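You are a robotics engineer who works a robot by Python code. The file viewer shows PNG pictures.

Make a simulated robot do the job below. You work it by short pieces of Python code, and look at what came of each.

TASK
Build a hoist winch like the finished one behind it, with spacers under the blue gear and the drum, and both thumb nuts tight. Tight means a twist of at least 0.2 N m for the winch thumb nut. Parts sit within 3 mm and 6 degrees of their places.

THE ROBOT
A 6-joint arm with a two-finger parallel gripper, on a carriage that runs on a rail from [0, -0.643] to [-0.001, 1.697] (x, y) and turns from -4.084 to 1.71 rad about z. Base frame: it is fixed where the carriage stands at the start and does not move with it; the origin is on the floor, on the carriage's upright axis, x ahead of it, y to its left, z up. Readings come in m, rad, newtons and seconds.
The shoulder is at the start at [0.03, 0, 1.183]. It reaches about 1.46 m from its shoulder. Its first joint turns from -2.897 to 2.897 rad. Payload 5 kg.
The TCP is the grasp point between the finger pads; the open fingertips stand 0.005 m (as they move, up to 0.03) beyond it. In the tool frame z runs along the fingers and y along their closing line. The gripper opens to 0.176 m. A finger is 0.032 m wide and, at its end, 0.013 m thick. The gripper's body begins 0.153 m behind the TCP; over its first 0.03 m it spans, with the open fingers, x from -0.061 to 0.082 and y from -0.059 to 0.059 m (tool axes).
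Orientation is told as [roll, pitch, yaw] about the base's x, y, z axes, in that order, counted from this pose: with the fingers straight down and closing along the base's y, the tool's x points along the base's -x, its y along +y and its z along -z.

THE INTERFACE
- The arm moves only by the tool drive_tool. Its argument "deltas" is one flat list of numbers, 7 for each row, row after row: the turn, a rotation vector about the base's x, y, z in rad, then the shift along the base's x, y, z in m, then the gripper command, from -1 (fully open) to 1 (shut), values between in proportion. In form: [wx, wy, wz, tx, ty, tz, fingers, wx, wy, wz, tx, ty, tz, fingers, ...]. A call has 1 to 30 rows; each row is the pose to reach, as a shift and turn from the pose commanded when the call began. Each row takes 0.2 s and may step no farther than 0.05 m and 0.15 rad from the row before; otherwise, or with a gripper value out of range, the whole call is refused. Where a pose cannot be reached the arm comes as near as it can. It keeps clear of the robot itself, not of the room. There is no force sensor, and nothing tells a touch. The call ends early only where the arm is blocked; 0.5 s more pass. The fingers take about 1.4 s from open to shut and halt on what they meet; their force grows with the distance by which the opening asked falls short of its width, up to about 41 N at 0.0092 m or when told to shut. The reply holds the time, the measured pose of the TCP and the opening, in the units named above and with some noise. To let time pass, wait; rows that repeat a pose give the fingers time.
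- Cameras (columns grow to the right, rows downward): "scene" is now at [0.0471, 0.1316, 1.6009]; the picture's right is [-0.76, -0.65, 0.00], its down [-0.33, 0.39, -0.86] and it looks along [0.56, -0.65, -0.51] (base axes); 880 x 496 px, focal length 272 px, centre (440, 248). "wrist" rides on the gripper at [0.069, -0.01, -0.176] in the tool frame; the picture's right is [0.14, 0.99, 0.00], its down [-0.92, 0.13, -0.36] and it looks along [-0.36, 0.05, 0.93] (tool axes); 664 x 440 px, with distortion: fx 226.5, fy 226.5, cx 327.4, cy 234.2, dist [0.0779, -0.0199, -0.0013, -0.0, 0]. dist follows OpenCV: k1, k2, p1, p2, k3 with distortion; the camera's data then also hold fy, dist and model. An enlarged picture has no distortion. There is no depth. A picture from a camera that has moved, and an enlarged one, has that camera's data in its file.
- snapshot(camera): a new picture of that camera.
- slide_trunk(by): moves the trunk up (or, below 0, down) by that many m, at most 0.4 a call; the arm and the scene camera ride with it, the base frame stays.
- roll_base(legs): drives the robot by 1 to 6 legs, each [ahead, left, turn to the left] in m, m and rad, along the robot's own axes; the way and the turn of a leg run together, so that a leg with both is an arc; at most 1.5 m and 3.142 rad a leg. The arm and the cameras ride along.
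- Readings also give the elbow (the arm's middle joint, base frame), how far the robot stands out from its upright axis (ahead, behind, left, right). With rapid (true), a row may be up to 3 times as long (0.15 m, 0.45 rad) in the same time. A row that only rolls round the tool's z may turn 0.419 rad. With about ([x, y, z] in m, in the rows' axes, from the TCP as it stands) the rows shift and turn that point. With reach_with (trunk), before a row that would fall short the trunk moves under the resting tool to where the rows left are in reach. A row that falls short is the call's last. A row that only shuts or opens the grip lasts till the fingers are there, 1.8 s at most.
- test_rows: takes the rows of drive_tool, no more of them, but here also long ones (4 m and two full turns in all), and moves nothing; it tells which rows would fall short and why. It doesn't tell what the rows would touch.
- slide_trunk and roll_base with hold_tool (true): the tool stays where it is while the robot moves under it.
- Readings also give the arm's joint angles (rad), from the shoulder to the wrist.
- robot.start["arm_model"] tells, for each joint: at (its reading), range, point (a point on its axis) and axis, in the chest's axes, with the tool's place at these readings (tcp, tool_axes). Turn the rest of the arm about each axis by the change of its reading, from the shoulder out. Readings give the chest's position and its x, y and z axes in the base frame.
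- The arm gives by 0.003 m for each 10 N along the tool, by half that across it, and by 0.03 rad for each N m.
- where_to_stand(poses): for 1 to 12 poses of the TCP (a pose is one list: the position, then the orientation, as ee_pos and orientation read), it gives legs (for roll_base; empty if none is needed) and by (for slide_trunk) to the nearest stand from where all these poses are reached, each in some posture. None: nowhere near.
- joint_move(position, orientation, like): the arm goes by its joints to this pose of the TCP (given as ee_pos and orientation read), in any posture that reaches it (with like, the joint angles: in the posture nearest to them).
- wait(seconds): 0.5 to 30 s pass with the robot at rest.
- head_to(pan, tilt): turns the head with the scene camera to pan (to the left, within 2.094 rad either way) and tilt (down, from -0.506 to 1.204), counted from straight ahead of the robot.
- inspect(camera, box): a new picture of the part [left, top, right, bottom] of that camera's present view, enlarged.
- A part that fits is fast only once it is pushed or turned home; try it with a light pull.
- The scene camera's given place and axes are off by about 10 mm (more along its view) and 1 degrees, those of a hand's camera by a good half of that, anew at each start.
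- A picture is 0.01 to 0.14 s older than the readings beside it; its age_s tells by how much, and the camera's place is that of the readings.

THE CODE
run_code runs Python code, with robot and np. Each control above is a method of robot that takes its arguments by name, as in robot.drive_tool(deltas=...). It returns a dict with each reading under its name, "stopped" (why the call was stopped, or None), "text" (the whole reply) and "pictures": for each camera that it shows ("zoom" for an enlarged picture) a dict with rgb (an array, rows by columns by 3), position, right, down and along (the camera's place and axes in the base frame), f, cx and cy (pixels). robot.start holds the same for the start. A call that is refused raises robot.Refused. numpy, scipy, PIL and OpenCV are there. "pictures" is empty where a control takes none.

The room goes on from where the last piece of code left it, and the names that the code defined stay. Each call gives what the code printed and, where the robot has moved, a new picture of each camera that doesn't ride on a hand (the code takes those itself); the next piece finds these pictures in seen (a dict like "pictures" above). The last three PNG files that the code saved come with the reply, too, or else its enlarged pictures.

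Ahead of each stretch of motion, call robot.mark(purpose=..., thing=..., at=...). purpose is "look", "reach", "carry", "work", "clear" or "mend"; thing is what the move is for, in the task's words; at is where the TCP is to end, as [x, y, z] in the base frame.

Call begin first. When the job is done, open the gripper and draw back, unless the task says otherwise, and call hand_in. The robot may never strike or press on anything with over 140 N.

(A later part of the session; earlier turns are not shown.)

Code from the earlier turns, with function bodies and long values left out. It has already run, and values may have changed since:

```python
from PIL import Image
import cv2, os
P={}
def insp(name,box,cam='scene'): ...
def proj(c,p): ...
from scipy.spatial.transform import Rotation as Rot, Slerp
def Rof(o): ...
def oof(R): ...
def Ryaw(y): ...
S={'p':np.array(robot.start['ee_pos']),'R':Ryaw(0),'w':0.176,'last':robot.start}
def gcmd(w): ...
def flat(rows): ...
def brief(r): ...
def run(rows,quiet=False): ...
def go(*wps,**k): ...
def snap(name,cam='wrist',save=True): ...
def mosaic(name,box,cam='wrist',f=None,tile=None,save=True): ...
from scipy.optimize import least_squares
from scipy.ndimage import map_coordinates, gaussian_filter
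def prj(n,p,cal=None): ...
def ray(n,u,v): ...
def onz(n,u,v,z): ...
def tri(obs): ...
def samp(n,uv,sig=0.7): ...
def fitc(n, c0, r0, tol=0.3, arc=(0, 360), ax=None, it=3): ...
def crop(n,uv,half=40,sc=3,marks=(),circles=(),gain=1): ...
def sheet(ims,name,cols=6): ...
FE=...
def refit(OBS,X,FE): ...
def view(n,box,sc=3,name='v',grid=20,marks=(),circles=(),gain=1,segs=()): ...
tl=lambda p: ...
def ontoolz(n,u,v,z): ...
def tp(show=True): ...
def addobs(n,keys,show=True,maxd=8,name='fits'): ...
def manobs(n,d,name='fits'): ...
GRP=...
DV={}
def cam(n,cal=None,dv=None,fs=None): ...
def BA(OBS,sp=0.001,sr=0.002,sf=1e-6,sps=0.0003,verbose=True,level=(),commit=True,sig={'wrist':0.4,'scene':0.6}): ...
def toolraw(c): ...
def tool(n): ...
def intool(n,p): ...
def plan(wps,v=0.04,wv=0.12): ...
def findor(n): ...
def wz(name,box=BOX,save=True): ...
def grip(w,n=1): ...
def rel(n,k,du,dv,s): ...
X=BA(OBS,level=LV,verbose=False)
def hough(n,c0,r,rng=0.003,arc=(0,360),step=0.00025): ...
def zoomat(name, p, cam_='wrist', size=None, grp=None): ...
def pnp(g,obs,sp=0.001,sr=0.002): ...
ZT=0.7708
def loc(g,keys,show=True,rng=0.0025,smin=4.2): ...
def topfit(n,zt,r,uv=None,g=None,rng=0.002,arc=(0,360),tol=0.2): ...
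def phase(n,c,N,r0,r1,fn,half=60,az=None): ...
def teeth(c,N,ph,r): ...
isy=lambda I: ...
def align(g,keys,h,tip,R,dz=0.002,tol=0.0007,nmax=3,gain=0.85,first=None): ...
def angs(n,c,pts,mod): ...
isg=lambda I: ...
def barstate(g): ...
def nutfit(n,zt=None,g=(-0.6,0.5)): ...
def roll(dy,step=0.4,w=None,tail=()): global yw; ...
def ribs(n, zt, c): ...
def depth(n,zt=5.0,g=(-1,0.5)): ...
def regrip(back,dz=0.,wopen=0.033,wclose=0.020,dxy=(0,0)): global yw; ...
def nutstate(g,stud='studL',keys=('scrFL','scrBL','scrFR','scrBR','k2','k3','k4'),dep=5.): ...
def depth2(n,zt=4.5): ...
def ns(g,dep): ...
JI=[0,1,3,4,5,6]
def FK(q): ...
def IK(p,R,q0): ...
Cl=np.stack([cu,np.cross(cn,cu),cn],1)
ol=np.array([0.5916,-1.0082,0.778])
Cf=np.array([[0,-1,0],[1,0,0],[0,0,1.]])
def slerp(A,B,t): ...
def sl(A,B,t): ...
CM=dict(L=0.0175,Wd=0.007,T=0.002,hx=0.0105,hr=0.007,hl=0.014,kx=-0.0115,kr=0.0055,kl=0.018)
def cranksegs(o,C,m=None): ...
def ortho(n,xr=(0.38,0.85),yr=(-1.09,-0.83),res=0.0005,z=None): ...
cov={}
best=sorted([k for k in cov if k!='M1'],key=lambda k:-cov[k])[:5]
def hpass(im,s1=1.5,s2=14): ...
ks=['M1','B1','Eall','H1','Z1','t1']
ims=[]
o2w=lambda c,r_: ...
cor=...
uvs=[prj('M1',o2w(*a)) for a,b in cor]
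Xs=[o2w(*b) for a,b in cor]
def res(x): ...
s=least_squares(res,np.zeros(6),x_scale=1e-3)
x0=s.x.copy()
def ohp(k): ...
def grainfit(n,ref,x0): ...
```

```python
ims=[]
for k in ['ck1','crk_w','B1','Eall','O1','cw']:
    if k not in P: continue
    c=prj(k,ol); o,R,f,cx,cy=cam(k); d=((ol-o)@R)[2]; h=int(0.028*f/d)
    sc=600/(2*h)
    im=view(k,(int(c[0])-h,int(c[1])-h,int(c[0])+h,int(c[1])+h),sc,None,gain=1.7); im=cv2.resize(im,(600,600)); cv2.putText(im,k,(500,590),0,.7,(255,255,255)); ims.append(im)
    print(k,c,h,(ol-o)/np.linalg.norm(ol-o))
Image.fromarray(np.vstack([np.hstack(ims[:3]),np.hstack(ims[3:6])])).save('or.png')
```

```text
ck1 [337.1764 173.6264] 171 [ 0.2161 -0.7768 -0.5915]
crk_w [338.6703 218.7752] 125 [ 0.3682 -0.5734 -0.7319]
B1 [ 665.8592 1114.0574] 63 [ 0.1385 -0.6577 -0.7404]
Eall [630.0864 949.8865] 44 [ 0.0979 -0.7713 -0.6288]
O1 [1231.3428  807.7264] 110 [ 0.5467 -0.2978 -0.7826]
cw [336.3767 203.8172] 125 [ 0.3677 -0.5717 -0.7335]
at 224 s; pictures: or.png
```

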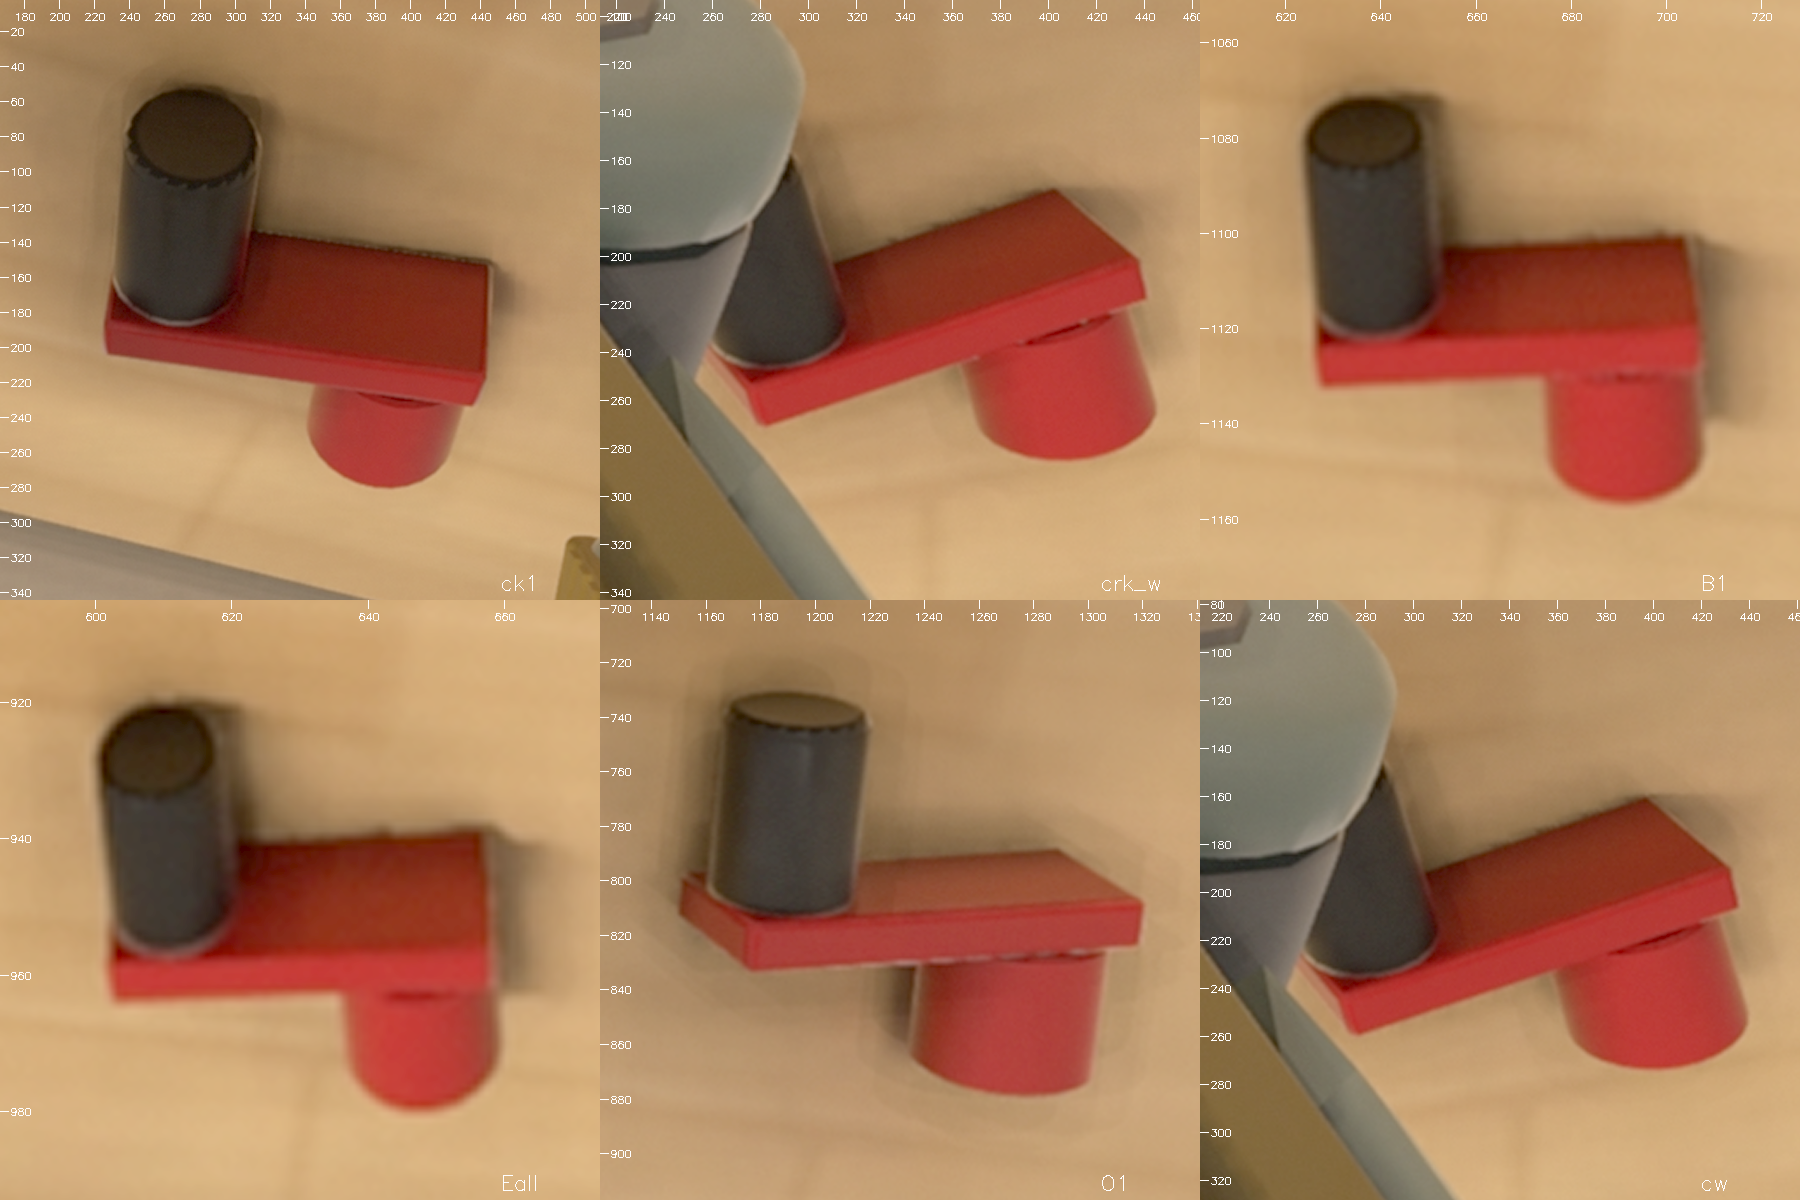

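```python
MK=['L','Wd','T','hx','hr','hl','kx','kr','kl']
TT=np.linspace(0,2*np.pi,72,endpoint=False)
def parts(o,C,m):
    L,Wd,T=m['L'],m['Wd'],m['T']
    box=np.array([[a*L,b*Wd,c*T] for a in(-1,1) for b in(-1,1) for c in(-1,1)])
    cyl=lambda x,r_,z0,z1:np.vstack([np.stack([x+r_*np.cos(TT),r_*np.sin(TT),0*TT+z_],1) for z_ in(z0,z1)])
    return [o+v@C.T for v in(box,cyl(m['hx'],m['hr'],-T,-T-m['hl']),cyl(m['kx'],m['kr'],T,T+m['kl']))]
from scipy.spatial import ConvexHull
def hulls(n,o,C,m): return [ConvexHull(prj(n,v)) for v in parts(o,C,m)]
def sdist(H,pts): return (pts@H.equations[:,:2].T+H.equations[:,2]).max(1)
def edgepts(n,o,C,m,rng,occ=None,ch=1,sg=0.8):
    Hs=hulls(n,o,C,m); img=gaussian_filter(P[n]['rgb'][...,ch].astype(float),sg); out=[]
    oc,R,f,cx,cy=cam(n); pm=f/((o-oc)@R)[2]/1000
    for i,H in enumerate(Hs):
        V=H.points[H.vertices]; V=np.vstack([V,V[:1]]); s=np.r_[0,np.cumsum(np.linalg.norm(np.diff(V,axis=0),axis=1))]
        for t in np.arange(0,s[-1],0.6*pm):
            j=np.searchsorted(s,t,side='right')-1; d=V[j+1]-V[j]; l=np.linalg.norm(d); d/=l; p=V[j]+d*(t-s[j]); nn=np.array([d[1],-d[0]])
            if i==0 and min(t-s[j],l-(t-s[j]))<0.7*pm: continue
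            if any(sdist(Hs[k],p[None])[0]<1.0*pm for k in range(3) if k!=i): continue
            if occ is not None and occ(p): continue
            u=np.arange(-rng*pm,rng*pm,0.1); q=p+u[:,None]*nn; v=map_coordinates(img,[q[:,1],q[:,0]],order=3); g=np.gradient(v); k=g.argmax()
            if 2<k<len(u)-3 and g[k]>0.3: out.append((i,*q[k]))
    return np.array(out),pm
def cfit(views,o,C,m,free=MK,occ={},shift=True,iters=(1.6,1.0,0.7),sr=0.5,prior=None):
    m=dict(m); sh={n:np.zeros(2) for n in views}
    for rng in iters:
        E={n:edgepts(n,o,C,m,rng,occ.get(n)) for n in views}
        def unp(x):
            mm=dict(m); mm.update({k:m[k]+x[6+i] for i,k in enumerate(free)}); return o+x[:3],C@Rot.from_rotvec(x[3:6]).as_matrix(),mm
        nf=6+len(free)
        def res(x):
            oo,CC,mm=unp(x); out=[]
            for vi,n in enumerate(views):
                Hs=hulls(n,oo,CC,mm); e,pm=E[n]; s2=x[nf+2*vi:nf+2*vi+2] if shift else np.zeros(2)
                for i in range(3):
                    pts=e[e[:,0]==i,1:]
                    if len(pts): out+=list(sdist(Hs[i],pts+s2*1000*pm)/0.5)
            return np.r_[out,x[nf:]/(0.0002 if shift else 1),x[6:nf]/0.003,x[3:6]/sr,prior(oo,CC) if prior else []]
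        s=least_squares(res,np.zeros(nf+2*len(views)),loss='cauchy',x_scale=np.r_[[1e-3]*3,[.03]*3,[1e-3]*(len(free)+2*len(views))],diff_step=None,jac=lambda x:np.stack([(res(x+e)-res(x-e))/(2*e.sum()) for e in np.eye(len(x))*2e-5],1))
        o,C,m=unp(s.x)
    cov=np.linalg.pinv(s.jac.T@s.jac); print('rms',np.median(np.abs(s.fun))*0.5,'sd',np.sqrt(np.diag(cov))[:nf]*1e3,'shift',s.x[nf:]*1e3)
    return o,C,m,E
m0=dict(CM); m0.update(hr=0.0075,Wd=0.0062,hx=0.010)
C0=Cl@Rot.from_rotvec([-0.09,0,0]).as_matrix(); print(C0[:,2])
o1,C1,m1,E=cfit(['ck1','B1','O1','crk_w','Eall'],ol,C0,m0,occ={'crk_w':lambda p:p[0]<298 and p[1]<258})
print(o1,C1,{k:round(v*1e3,2) for k,v in m1.items()}); print('tilt',np.degrees(np.arcsin(C1[2,2])),'roll',np.degrees(np.arcsin(C1[2,0])),'yaw',np.degrees(np.arctan2(C1[1,0],C1[0,0])))
print('lowest',[v[:,2].min() for v in parts(o1,C1,m1)])
def cshow(views,o,C,m,name='or'):
    ims=[]
    for k in views:
        c=prj(k,o); oc,R,f,cx,cy=cam(k); d=((o-oc)@R)[2]; h=int(0.028*f/d); sc=600/(2*h)
        im=view(k,(int(c[0])-h,int(c[1])-h,int(c[0])+h,int(c[1])+h),sc,None,gain=1.7,segs=cranksegs(o,C,m)); ims.append(cv2.resize(im,(600,600)))
    Image.fromarray(np.hstack(ims)).save(name+'.png')
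cshow(['ck1','B1','O1'],o1,C1,m1)
```

```text
[-0.2105  0.9735 -0.0899]
rms 0.15621415400846672 sd [0.1538 0.2826 0.275  3.0043 2.8518 3.729  0.0342 0.0368 0.0369 0.0524 0.0247 0.0626 0.0525 0.0181 0.0716] shift [ 0.1265  0.0403  0.0997 -0.2548  0.0724 -0.2159 -0.3414  0.1344  0.0501  0.0139]
[ 0.5916 -1.0081  0.7789] [[ 0.9771  0.0157 -0.212 ]
 [ 0.2126 -0.0536  0.9757]
 [ 0.004  -0.9984 -0.0557]] {'L': np.float64(17.38), 'Wd': np.float64(6.66), 'T': np.float64(2.11), 'hx': np.float64(10.32), 'hr': np.float64(7.21), 'hl': np.float64(14.21), 'kx': np.float64(-11.61), 'kr': np.float64(5.57), 'kl': np.float64(17.97)}
tilt -3.1942203095449537 roll 0.22924300711072076 yaw 12.274486981828206
lowest [np.float64(0.7720936572253306), np.float64(0.7718821153623098), np.float64(0.77220358389151)]
at 224 s; pictures: or.png
```

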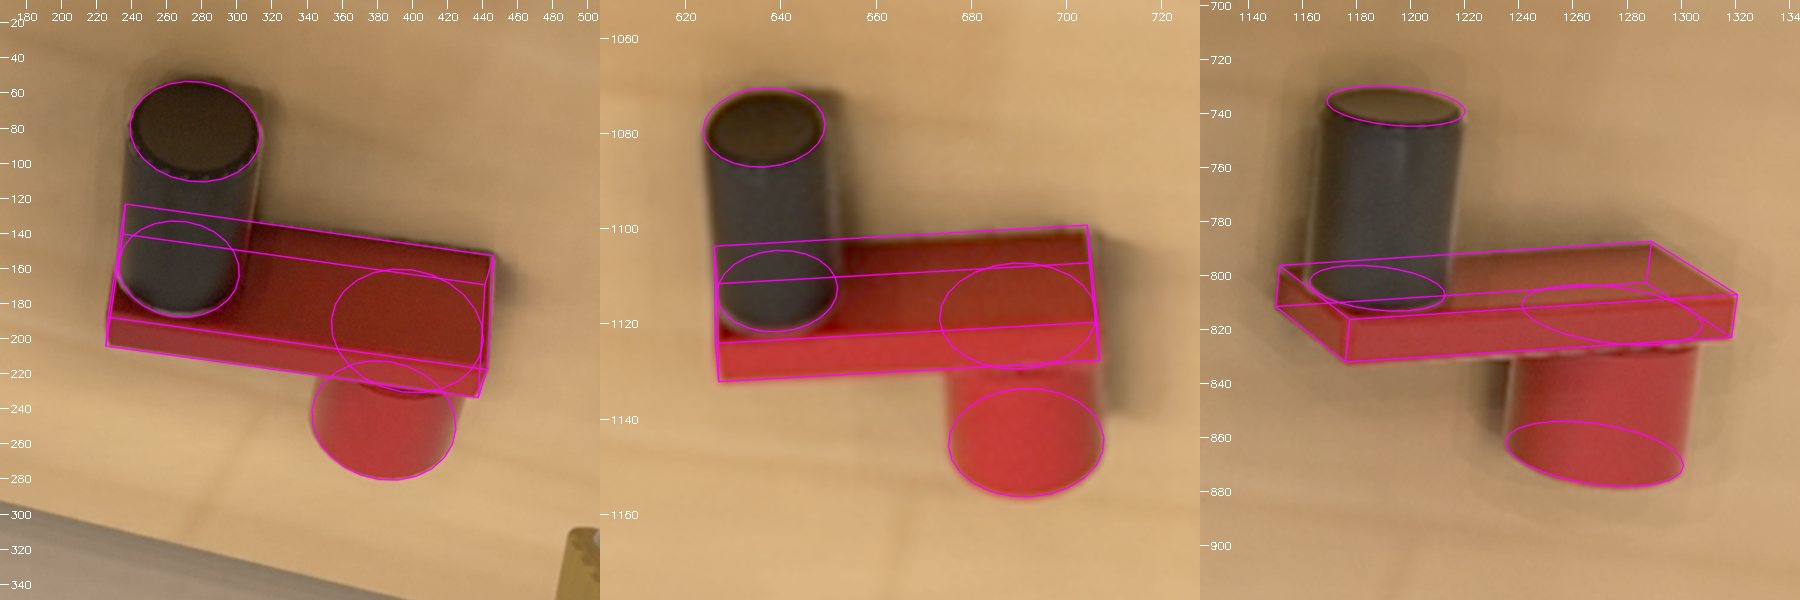

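```python
pt,Rt=tool('M1'); off=pt-S['p']; print(off*1e3)
CM=m1
# want the pad's low corner at ey=+4, ez=+0.3 on the plate's end faces
corner=o1+C1@np.array([0,0.004,0.0003]); pk=corner-Rt@np.array([0.0154,0.0005,0.0175]); print(pk,corner)
print('tool in crank',C1.T@Rt)
Rk2=Rot.from_rotvec([0,0,0.002]).as_matrix()@S['R']
robot.mark(purpose='reach',thing='crank',at=[float(x) for x in pk-off])
go((pk-off+[0,0.001,0.008],Rk2,None,0.011),(pk-off+[0,0,0.003],Rk2,None,0.005))
zoomat('ck2',o1,'wrist'); mosaic('M2',(60,0,664,300),f=700,save=False)
x,n_,sd,sv_=grainfit('M2','Eall',DV['M1']); GRP['ck2']='M2'; print(x*1e3,sd,sv_)
pt,Rt=tool('M2'); print('tool',pt,'want',pk,'corner',pt+Rt@[0.0154,0.0005,0.0175])
def padsegs(n,w):
    pt,Rt=tool(n); sg=[]
    for s in(-1,1):
        V=[pt+Rt@np.array([x,0.0005+s*w/2,z]) for x,z in((0.0154,-0.0225),(0.0154,0.0175),(-0.0166,0.0175),(-0.0166,-0.0225))]
        sg+=[(V[i],V[(i+1)%4]) for i in range(4)]
    return sg
view('ck2',(0,0,664,440),2,'v',gain=1.5,segs=cranksegs(o1,C1,m1)+padsegs('ck2',0.0516));
```

```text
[-0.2848 -7.6587  4.914 ]
[ 0.5907 -1.0068  0.7982] [ 0.5915 -1.0081  0.7749]
tool in crank [[-0.0005  1.     -0.0038]
 [ 0.6656  0.0032  0.7463]
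 [ 0.7463 -0.0022 -0.6656]]
t 225.0 pos [0.5889, -1.002, 0.7961] ori [0.006, -0.785, -1.359] w 0.0516 q [0.689, 0.873, 0.0, 2.084, -2.334, 0.648, 2.957] trunk [-0.07, 0.28] stop None
  err mm [-2.1178 -2.907  -0.1675] mrad [ 1.2877 -4.0629  1.108 ]
M2 30 (913, 1796, 3)
[ -0.4566   0.3631  -2.0381   1.1918  -8.4298   2.6595 955.1732] 2.2391168607846303 2.72683
tool [ 0.5899 -1.0086  0.7994] want [ 0.5907 -1.0068  0.7982] corner [ 0.5908 -1.0099  0.7761]
at 225 s; pictures: scene, v.png
```

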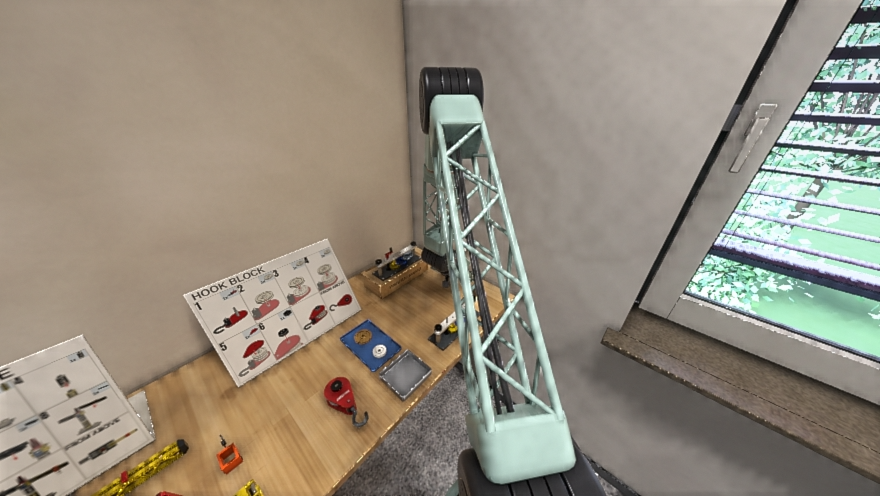

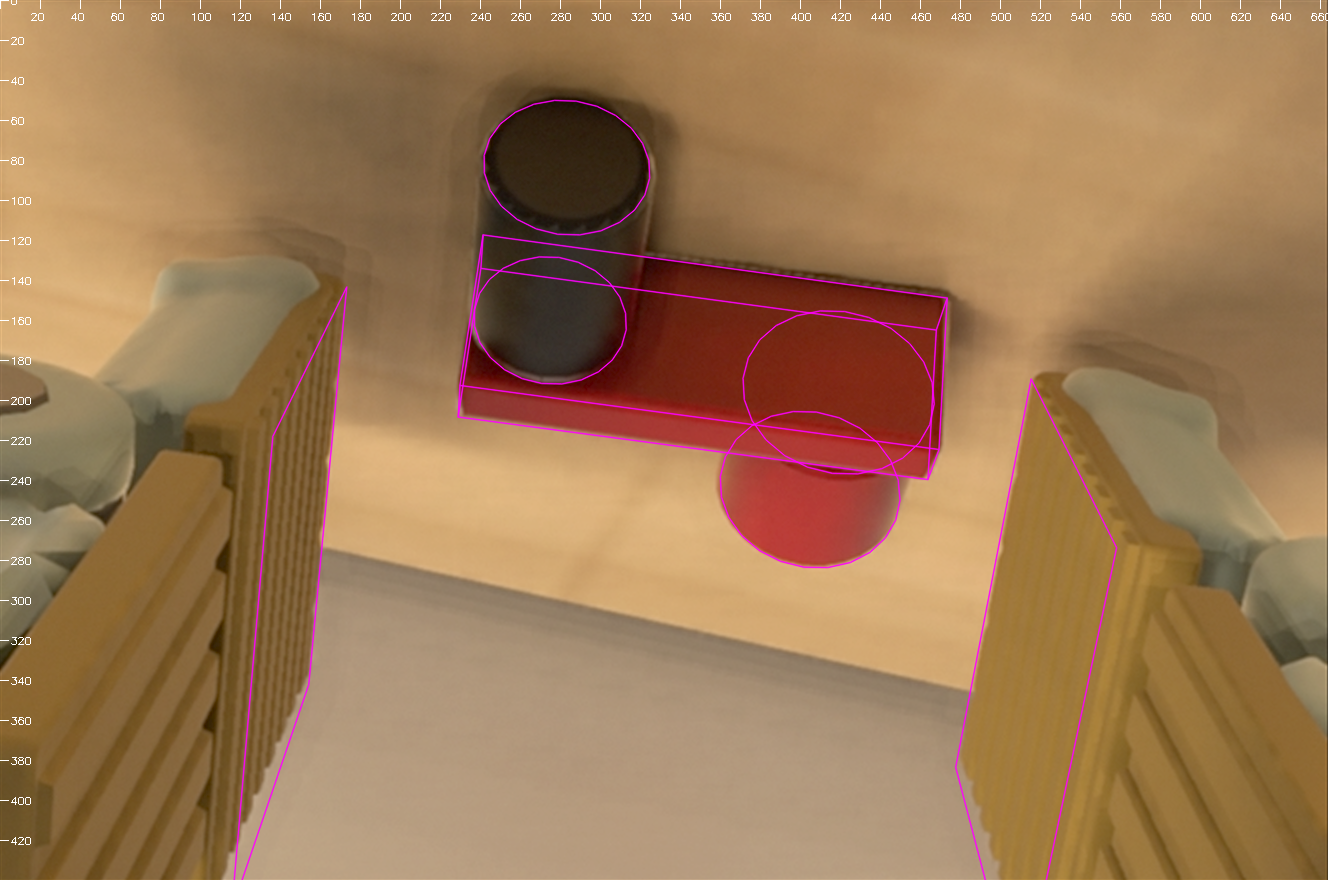

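```python
print(intool('M2',o1))
p_=S['p']+[0.0008,0.0015,-0.0012]
run([(p_,S['R'],0.043),(p_,S['R'],0.038),(p_,S['R'],0.033),(p_,S['R'],0.0)])
zoomat('ck3',o1,'wrist'); DV['ck3']=DV['M2'].copy()
o3,C3,_,E=cfit(['ck3'],o1,C1,m1,free=[],shift=False,occ={'ck3':lambda p:p[0]<250 or p[0]>452})
print(o3,C3); pt,Rt=tool('ck3'); print('in tool',intool('ck3',o3),Rt.T@C3)
view('ck3',(100,0,600,440),2,'v',gain=1.5,segs=cranksegs(o3,C3,m1));
view('ck3',(100,0,600,440),2,'v2',gain=1.5);
```

```text
[14.5201  1.6382 14.4224]
t 226.7 pos [0.5904, -1.0002, 0.7948] ori [0.006, -0.785, -1.359] w 0.0355 q [0.684, 0.876, 0.0, 2.08, -2.328, 0.649, 2.955] trunk [-0.07, 0.28] stop None
  err mm [-1.4178 -2.607  -0.2675] mrad [ 1.2877 -4.0629  1.108 ]
rms 0.24317928436981973 sd [0.0733 0.2496 0.1527 4.3596 1.5292 3.6575] shift [0. 0.]
[ 0.5917 -1.0089  0.778 ] [[ 0.9781  0.0202 -0.207 ]
 [ 0.2078 -0.0539  0.9767]
 [ 0.0086 -0.9983 -0.0569]]
in tool [12.3228  0.3863 14.2425] [[-0.0056  0.6658  0.7461]
 [ 1.      0.0063  0.0019]
 [-0.0035  0.7461 -0.6658]]
at 227 s; pictures: scene, v.png, v2.png
```

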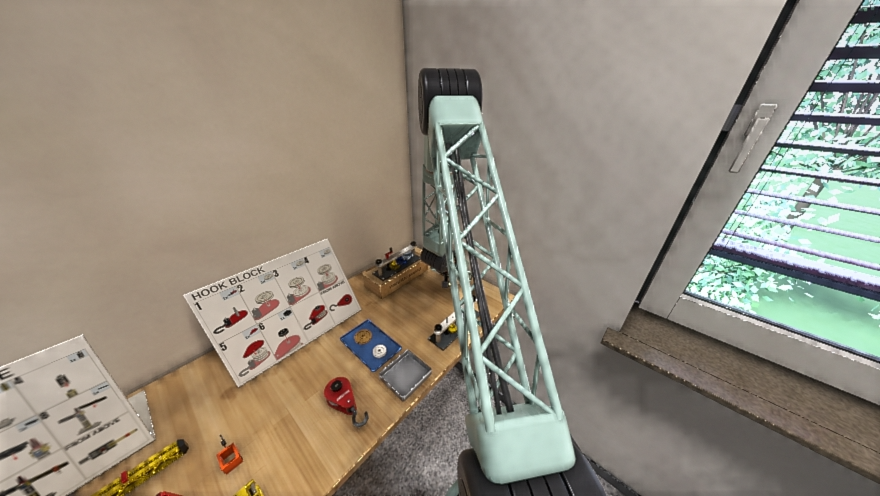

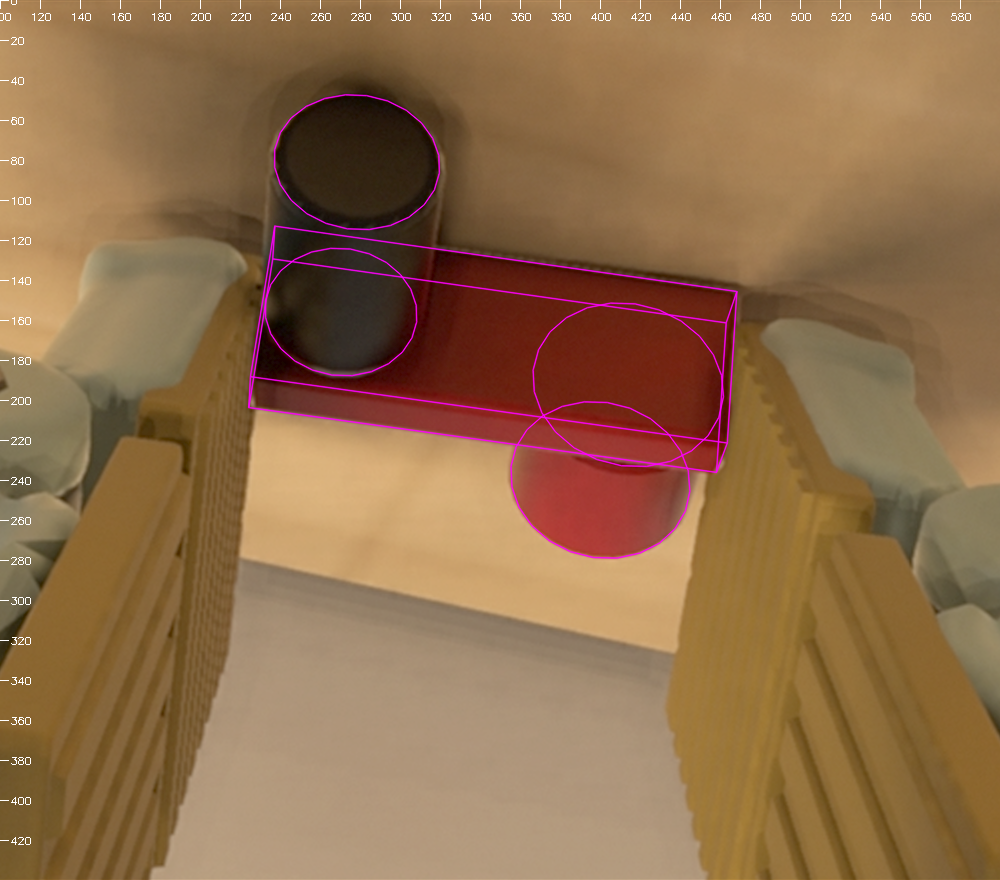

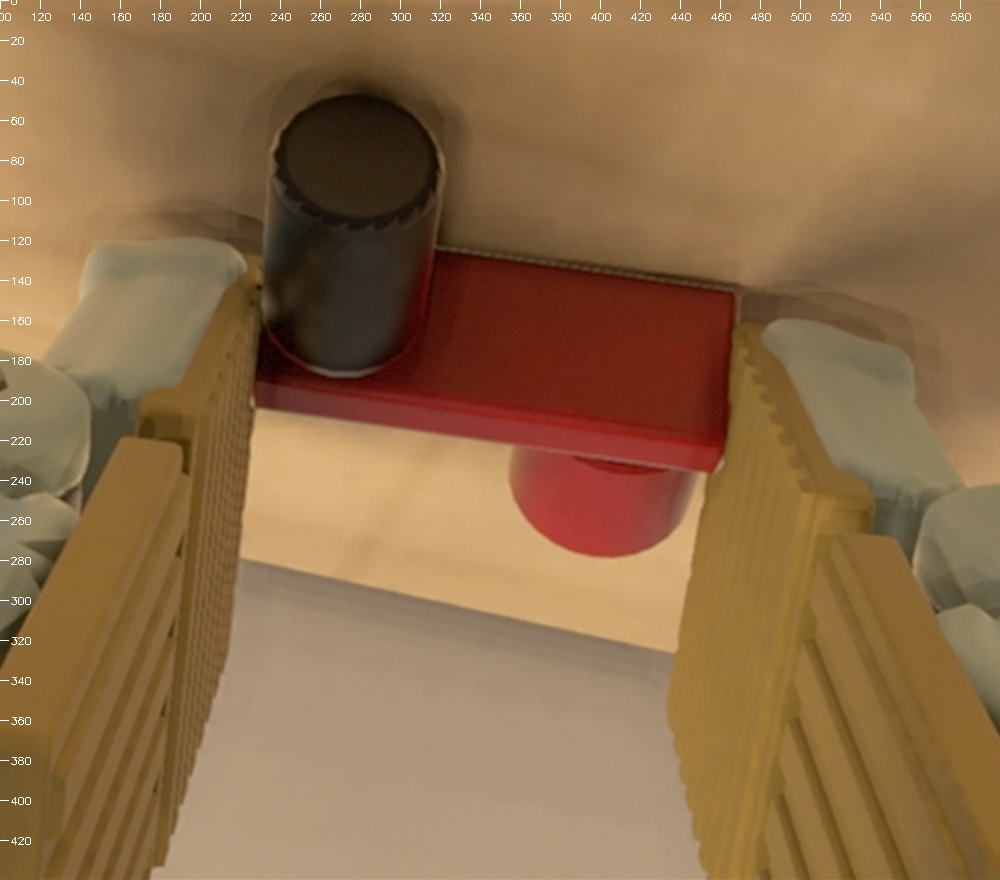

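```python
pt,Rt=tool('ck3'); Ct=Rt.T@C3; ot=(o3-pt)@Rt
ht=ot+Ct@np.array([m1['hx'],0,-m1['T']-m1['hl']]); print('hub mouth in tool',ht*1e3)
Rf=Cf@Ct.T; print(oof(Rf))
TIP=np.array([0.452,-0.7207,0.8545])
offf=0.0105*(Rf[:,2]+[0,0,1]); print(offf*1e3)
pp_=TIP+[0,0,0.016]-Rf@ht-offf; print(pp_)
Rs=S['R'].copy(); p0_=S['p'].copy()
W2=[(p0_+[0,0.002,0.03],None,None,0.015),([0.58,-0.95,0.89],sl(Rs,Rf,0.22),None,0.035),([0.525,-0.8,0.925],sl(Rs,Rf,0.76),None,0.035),(pp_+[0.005,-0.005,0.027],Rf,None,0.03),(pp_,Rf,None,0.01)]
rows=plan(W2,wv=0.12); print(len(rows))
print(robot.test_rows(deltas=flat(rows+[(pp_-[0,0,0.03],Rf,0)]))['text'])
ja=S['last']['joint angles']; q=np.array([ja[i] for i in JI])
for p_,R_,w_ in rows:
    q,c=IK(p_,R_,q); o_=0.0105*(R_[:,2]+[0,0,1])
    print(q.round(2),(p_+o_+R_@ht).round(3),'cam',(p_+R_@[0.069,-0.01,-0.176]).round(3),'wr',(p_+R_@[0,0,-0.37]).round(3))
```

```text
hub mouth in tool [ 0.0922 10.676  25.0688]
[0.0028 0.8422 0.0084]
[-7.8343 -0.0366  3.5091]
[ 0.4787 -0.7313  0.8836]
25
every row is in reach
[ 0.68  0.86  2.08 -2.31  0.64  2.93] [ 0.608 -1.019  0.79 ] cam [ 0.545 -0.83   0.881] wr [ 0.536 -0.741  1.067]
[ 0.68  0.84  2.09 -2.3   0.63  2.92] [ 0.608 -1.018  0.8  ] cam [ 0.545 -0.829  0.891] wr [ 0.536 -0.741  1.077]
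[ 0.68  0.83  2.09 -2.28  0.62  2.9 ] [ 0.608 -1.018  0.81 ] cam [ 0.545 -0.828  0.901] wr [ 0.536 -0.74   1.087]
[ 0.68  0.78  2.08 -2.16  0.52  2.69] [ 0.604 -1.004  0.824] cam [ 0.539 -0.825  0.93 ] wr [ 0.539 -0.748  1.122]
[ 0.69  0.74  2.06 -1.97  0.43  2.41] [ 0.6   -0.99   0.838] cam [ 0.534 -0.822  0.96 ] wr [ 0.545 -0.756  1.155]
[ 0.69  0.7   2.03 -1.67  0.37  2.03] [ 0.595 -0.976  0.853] cam [ 0.531 -0.82   0.988] wr [ 0.553 -0.765  1.186]
[ 0.69  0.67  2.   -1.3   0.36  1.58] [ 0.591 -0.962  0.867] cam [ 0.529 -0.819  1.017] wr [ 0.563 -0.774  1.215]
[ 0.68  0.66  1.98 -1.03  0.39  1.24] [ 0.583 -0.944  0.869] cam [ 0.527 -0.814  1.031] wr [ 0.572 -0.779  1.229]
[ 0.68  0.66  1.96 -0.81  0.44  0.95] [ 0.576 -0.927  0.872] cam [ 0.525 -0.81   1.045] wr [ 0.584 -0.783  1.241]
[ 0.67  0.66  1.93 -0.66  0.52  0.74] [ 0.568 -0.91   0.874] cam [ 0.525 -0.806  1.057] wr [ 0.596 -0.787  1.25 ]
[ 0.66  0.66  1.9  -0.56  0.6   0.57] [ 0.56  -0.892  0.877] cam [ 0.526 -0.803  1.069] wr [ 0.61  -0.79   1.256]
[ 0.65  0.66  1.87 -0.49  0.69  0.43] [ 0.552 -0.875  0.881] cam [ 0.528 -0.799  1.079] wr [ 0.626 -0.793  1.261]
[ 0.64  0.67  1.85 -0.44  0.77  0.32] [ 0.544 -0.858  0.885] cam [ 0.531 -0.795  1.088] wr [ 0.642 -0.794  1.262]
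[ 0.63  0.68  1.82 -0.4   0.86  0.22] [ 0.535 -0.841  0.889] cam [ 0.536 -0.792  1.096] wr [ 0.658 -0.793  1.262]
[ 0.61  0.7   1.8  -0.38  0.95  0.14] [ 0.527 -0.824  0.893] cam [ 0.541 -0.787  1.102] wr [ 0.676 -0.791  1.258]
[ 0.6   0.71  1.77 -0.37  1.03  0.06] [ 0.518 -0.808  0.898] cam [ 0.547 -0.783  1.107] wr [ 0.693 -0.787  1.253]
[ 0.58  0.73  1.75 -0.36  1.11 -0.01] [ 0.51  -0.792  0.903] cam [ 0.553 -0.777  1.111] wr [ 0.71  -0.782  1.245]
[ 0.56  0.75  1.75 -0.36  1.16 -0.06] [ 0.499 -0.778  0.901] cam [ 0.556 -0.772  1.107] wr [ 0.721 -0.776  1.23 ]
[ 0.55  0.77  1.74 -0.36  1.22 -0.12] [ 0.489 -0.765  0.9  ] cam [ 0.559 -0.767  1.101] wr [ 0.732 -0.768  1.214]
[ 0.53  0.79  1.74 -0.36  1.27 -0.17] [ 0.478 -0.751  0.899] cam [ 0.563 -0.761  1.095] wr [ 0.742 -0.759  1.196]
[ 0.52  0.81  1.74 -0.37  1.31 -0.22] [ 0.467 -0.738  0.898] cam [ 0.566 -0.754  1.088] wr [ 0.751 -0.748  1.177]
[ 0.5   0.83  1.75 -0.38  1.35 -0.27] [ 0.457 -0.726  0.898] cam [ 0.569 -0.746  1.079] wr [ 0.76  -0.735  1.157]
[ 0.5   0.84  1.75 -0.38  1.34 -0.26] [ 0.455 -0.724  0.889] cam [ 0.567 -0.744  1.07 ] wr [ 0.758 -0.733  1.148]
[ 0.5   0.85  1.76 -0.38  1.33 -0.26] [ 0.454 -0.722  0.88 ] cam [ 0.566 -0.743  1.061] wr [ 0.756 -0.732  1.139]
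[ 0.5   0.86  1.77 -0.38  1.31 -0.25] [ 0.452 -0.721  0.87 ] cam [ 0.564 -0.741  1.052] wr [ 0.755 -0.73   1.13 ]
at 227 s; pictures: scene
```

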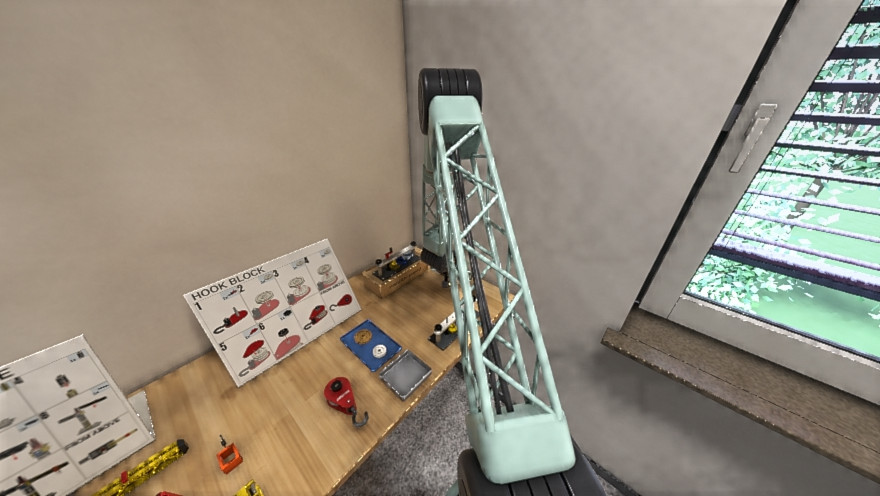

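```python
z=robot.snapshot(camera='scene')['pictures']['scene']; z['cam']='scene'; P['scn']=z
bw=[onz('scn',u,v,ZT) for u,v in((414,246),(170,378),(360,275))]; print(bw)
assert min(b[0] for b in bw)>0.92
robot.mark(purpose='carry',thing='crank',at=[float(x) for x in pp_-[0,0,0.028]])
r=run(rows)
z=robot.snapshot(camera='wrist')['pictures']['wrist']; Image.fromarray(z['rgb']).save('wr.png')
m=mosaic('N1',(200,60,470,300))
```

```text
[array([ 0.9762, -1.0692,  0.7708]), array([ 0.9645, -0.0471,  0.7708]), array([ 0.9736, -0.7221,  0.7708])]
t 232.3 pos [0.4774, -0.7324, 0.8829] ori [0.003, 0.846, 0.008] w 0.0355 q [0.499, 0.86, 0.0, 1.766, -0.38, 1.314, -0.25] trunk [-0.07, 0.28] stop None
  err mm [-1.2676 -1.1486 -0.693 ] mrad [ 0.1047  3.7741 -0.5658]
N1 12 (1398, 1628, 3)
at 232 s; pictures: scene, wr.png, N1.png
```

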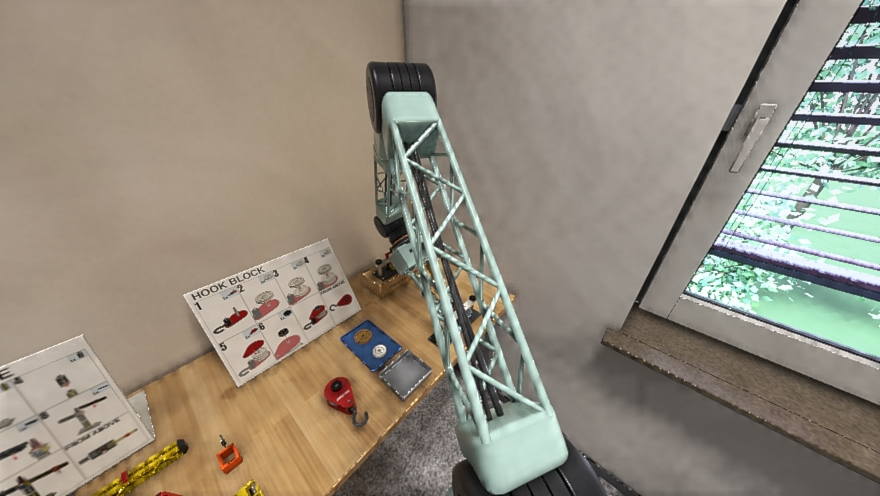

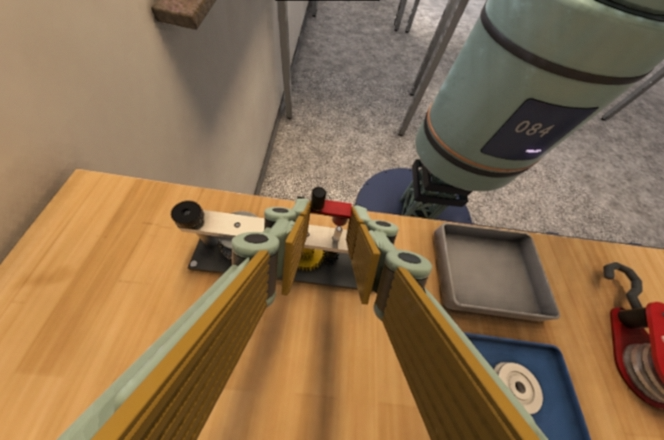

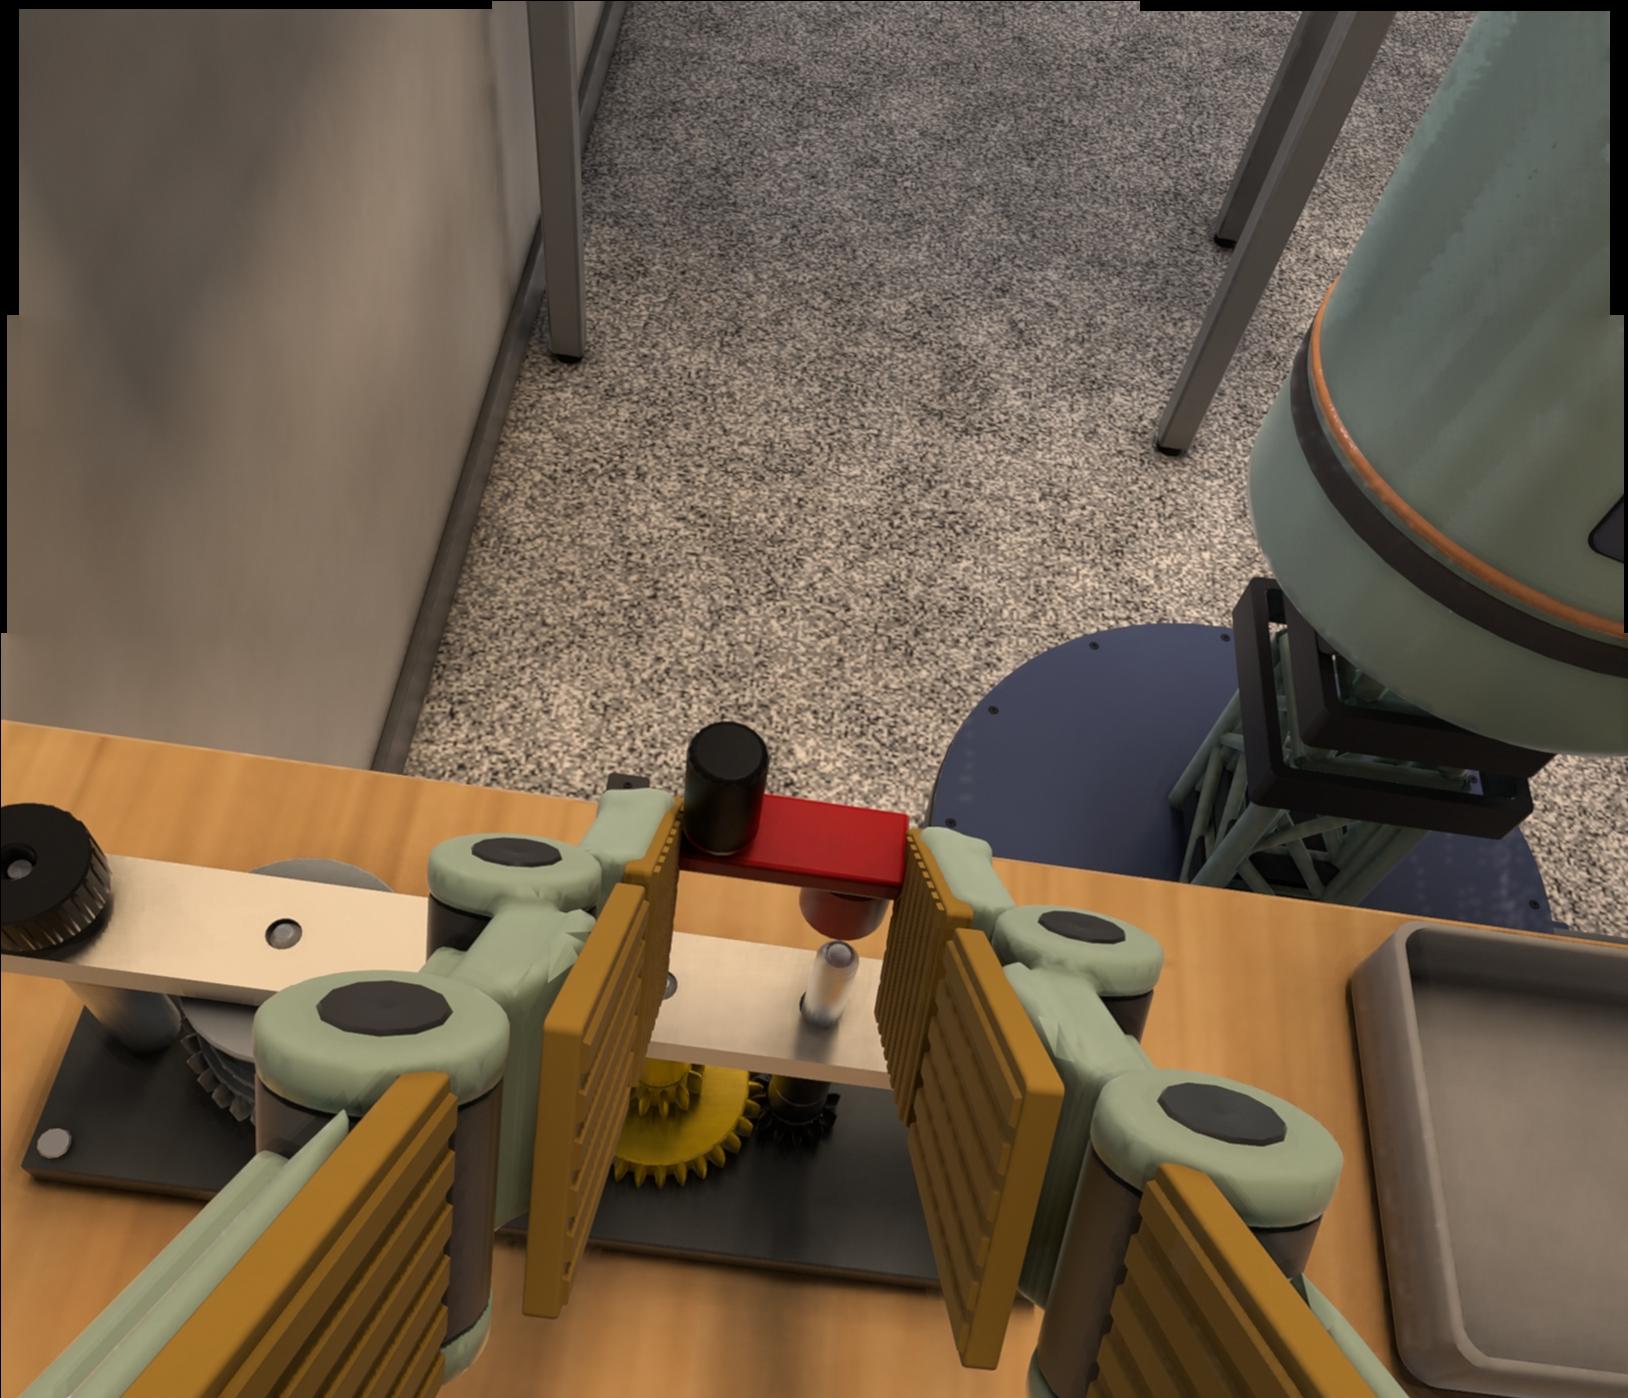

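```python
def ohp2(k,xr,yr):
    im=ortho(k,xr,yr); g=np.log(im[...,1].astype(np.float32)+8)
    hsv=cv2.cvtColor(im,cv2.COLOR_RGB2HSV)
    m=((hsv[...,0]>=11)&(hsv[...,0]<=17)&(hsv[...,1]>95)&(hsv[...,1]<175)&(hsv[...,2]>110)).astype(np.uint8)
    m=cv2.erode(cv2.morphologyEx(m,cv2.MORPH_OPEN,np.ones((15,15))),np.ones((21,21))).astype(np.float32)
    a=gaussian_filter(g*m,1.5)/np.maximum(gaussian_filter(m,1.5),1e-3); b=gaussian_filter(g*m,6)/np.maximum(gaussian_filter(m,6),1e-3)
    return (a-b)*m,cv2.erode(m,np.ones((7,7)))
mosaic('N2',(0,160,560,440),f=700,save=False); GRP['N1']='N2'
DV['N2']=np.r_[0,0,0,offf]
xr=(0.38,0.75); yr=(-1.07,-0.5)
ks=['N2','B1','Eall','Dall','C1','H1']; ims=[]
for k in ks:
    h_,m_=ohp2(k,xr,yr); im=np.clip(128+h_*1800,0,255).astype(np.uint8); cv2.putText(im,k,(10,20),0,.7,255); ims.append(cv2.resize(im,None,fx=.75,fy=.75))
Image.fromarray(np.vstack([np.hstack(ims[i:i+3]) for i in (0,3)])).save('or.png')
zoomat('n3',TIP,'wrist',grp='N2'); pt,Rt=tool('n3')
view('n3',(150,0,520,420),2.4,'v',gain=1.3,segs=cranksegs(pt+Rt@ot,Rt@Ct,m1),circles=[(TIP,0.0028),([0.452,-0.7207,0.8345],0.004),(X['k2'],0.003)]);
z=zoomat('n3s',TIP,'scene'); Image.fromarray(z['rgb']).save('s.png')
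print({k:X[k] for k in('k2','k3','k4','scrBR','scrBL','scrFR','scrFL','stub')},FE['k2'],FE['k4'],FE['scrBR'])
```

```text
N2 30 (877, 1683, 3)
{'k2': array([ 0.4522, -0.7526,  0.8345]), 'k3': array([ 0.4522, -0.7886,  0.8345]), 'k4': array([ 0.4522, -0.8246,  0.8345]), 'scrBR': array([ 0.482 , -0.8789,  0.7802]), 'scrBL': array([ 0.482 , -0.6667,  0.7802]), 'scrFR': array([ 0.4218, -0.8788,  0.7802]), 'scrFL': array([ 0.4219, -0.6667,  0.7802]), 'stub': array([ 0.452 , -0.7207,  0.7951])} (0, 0.00336, []) (0, 0.00336, []) (0, 0.0033, [])
at 232 s; pictures: or.png, v.png, s.png
```

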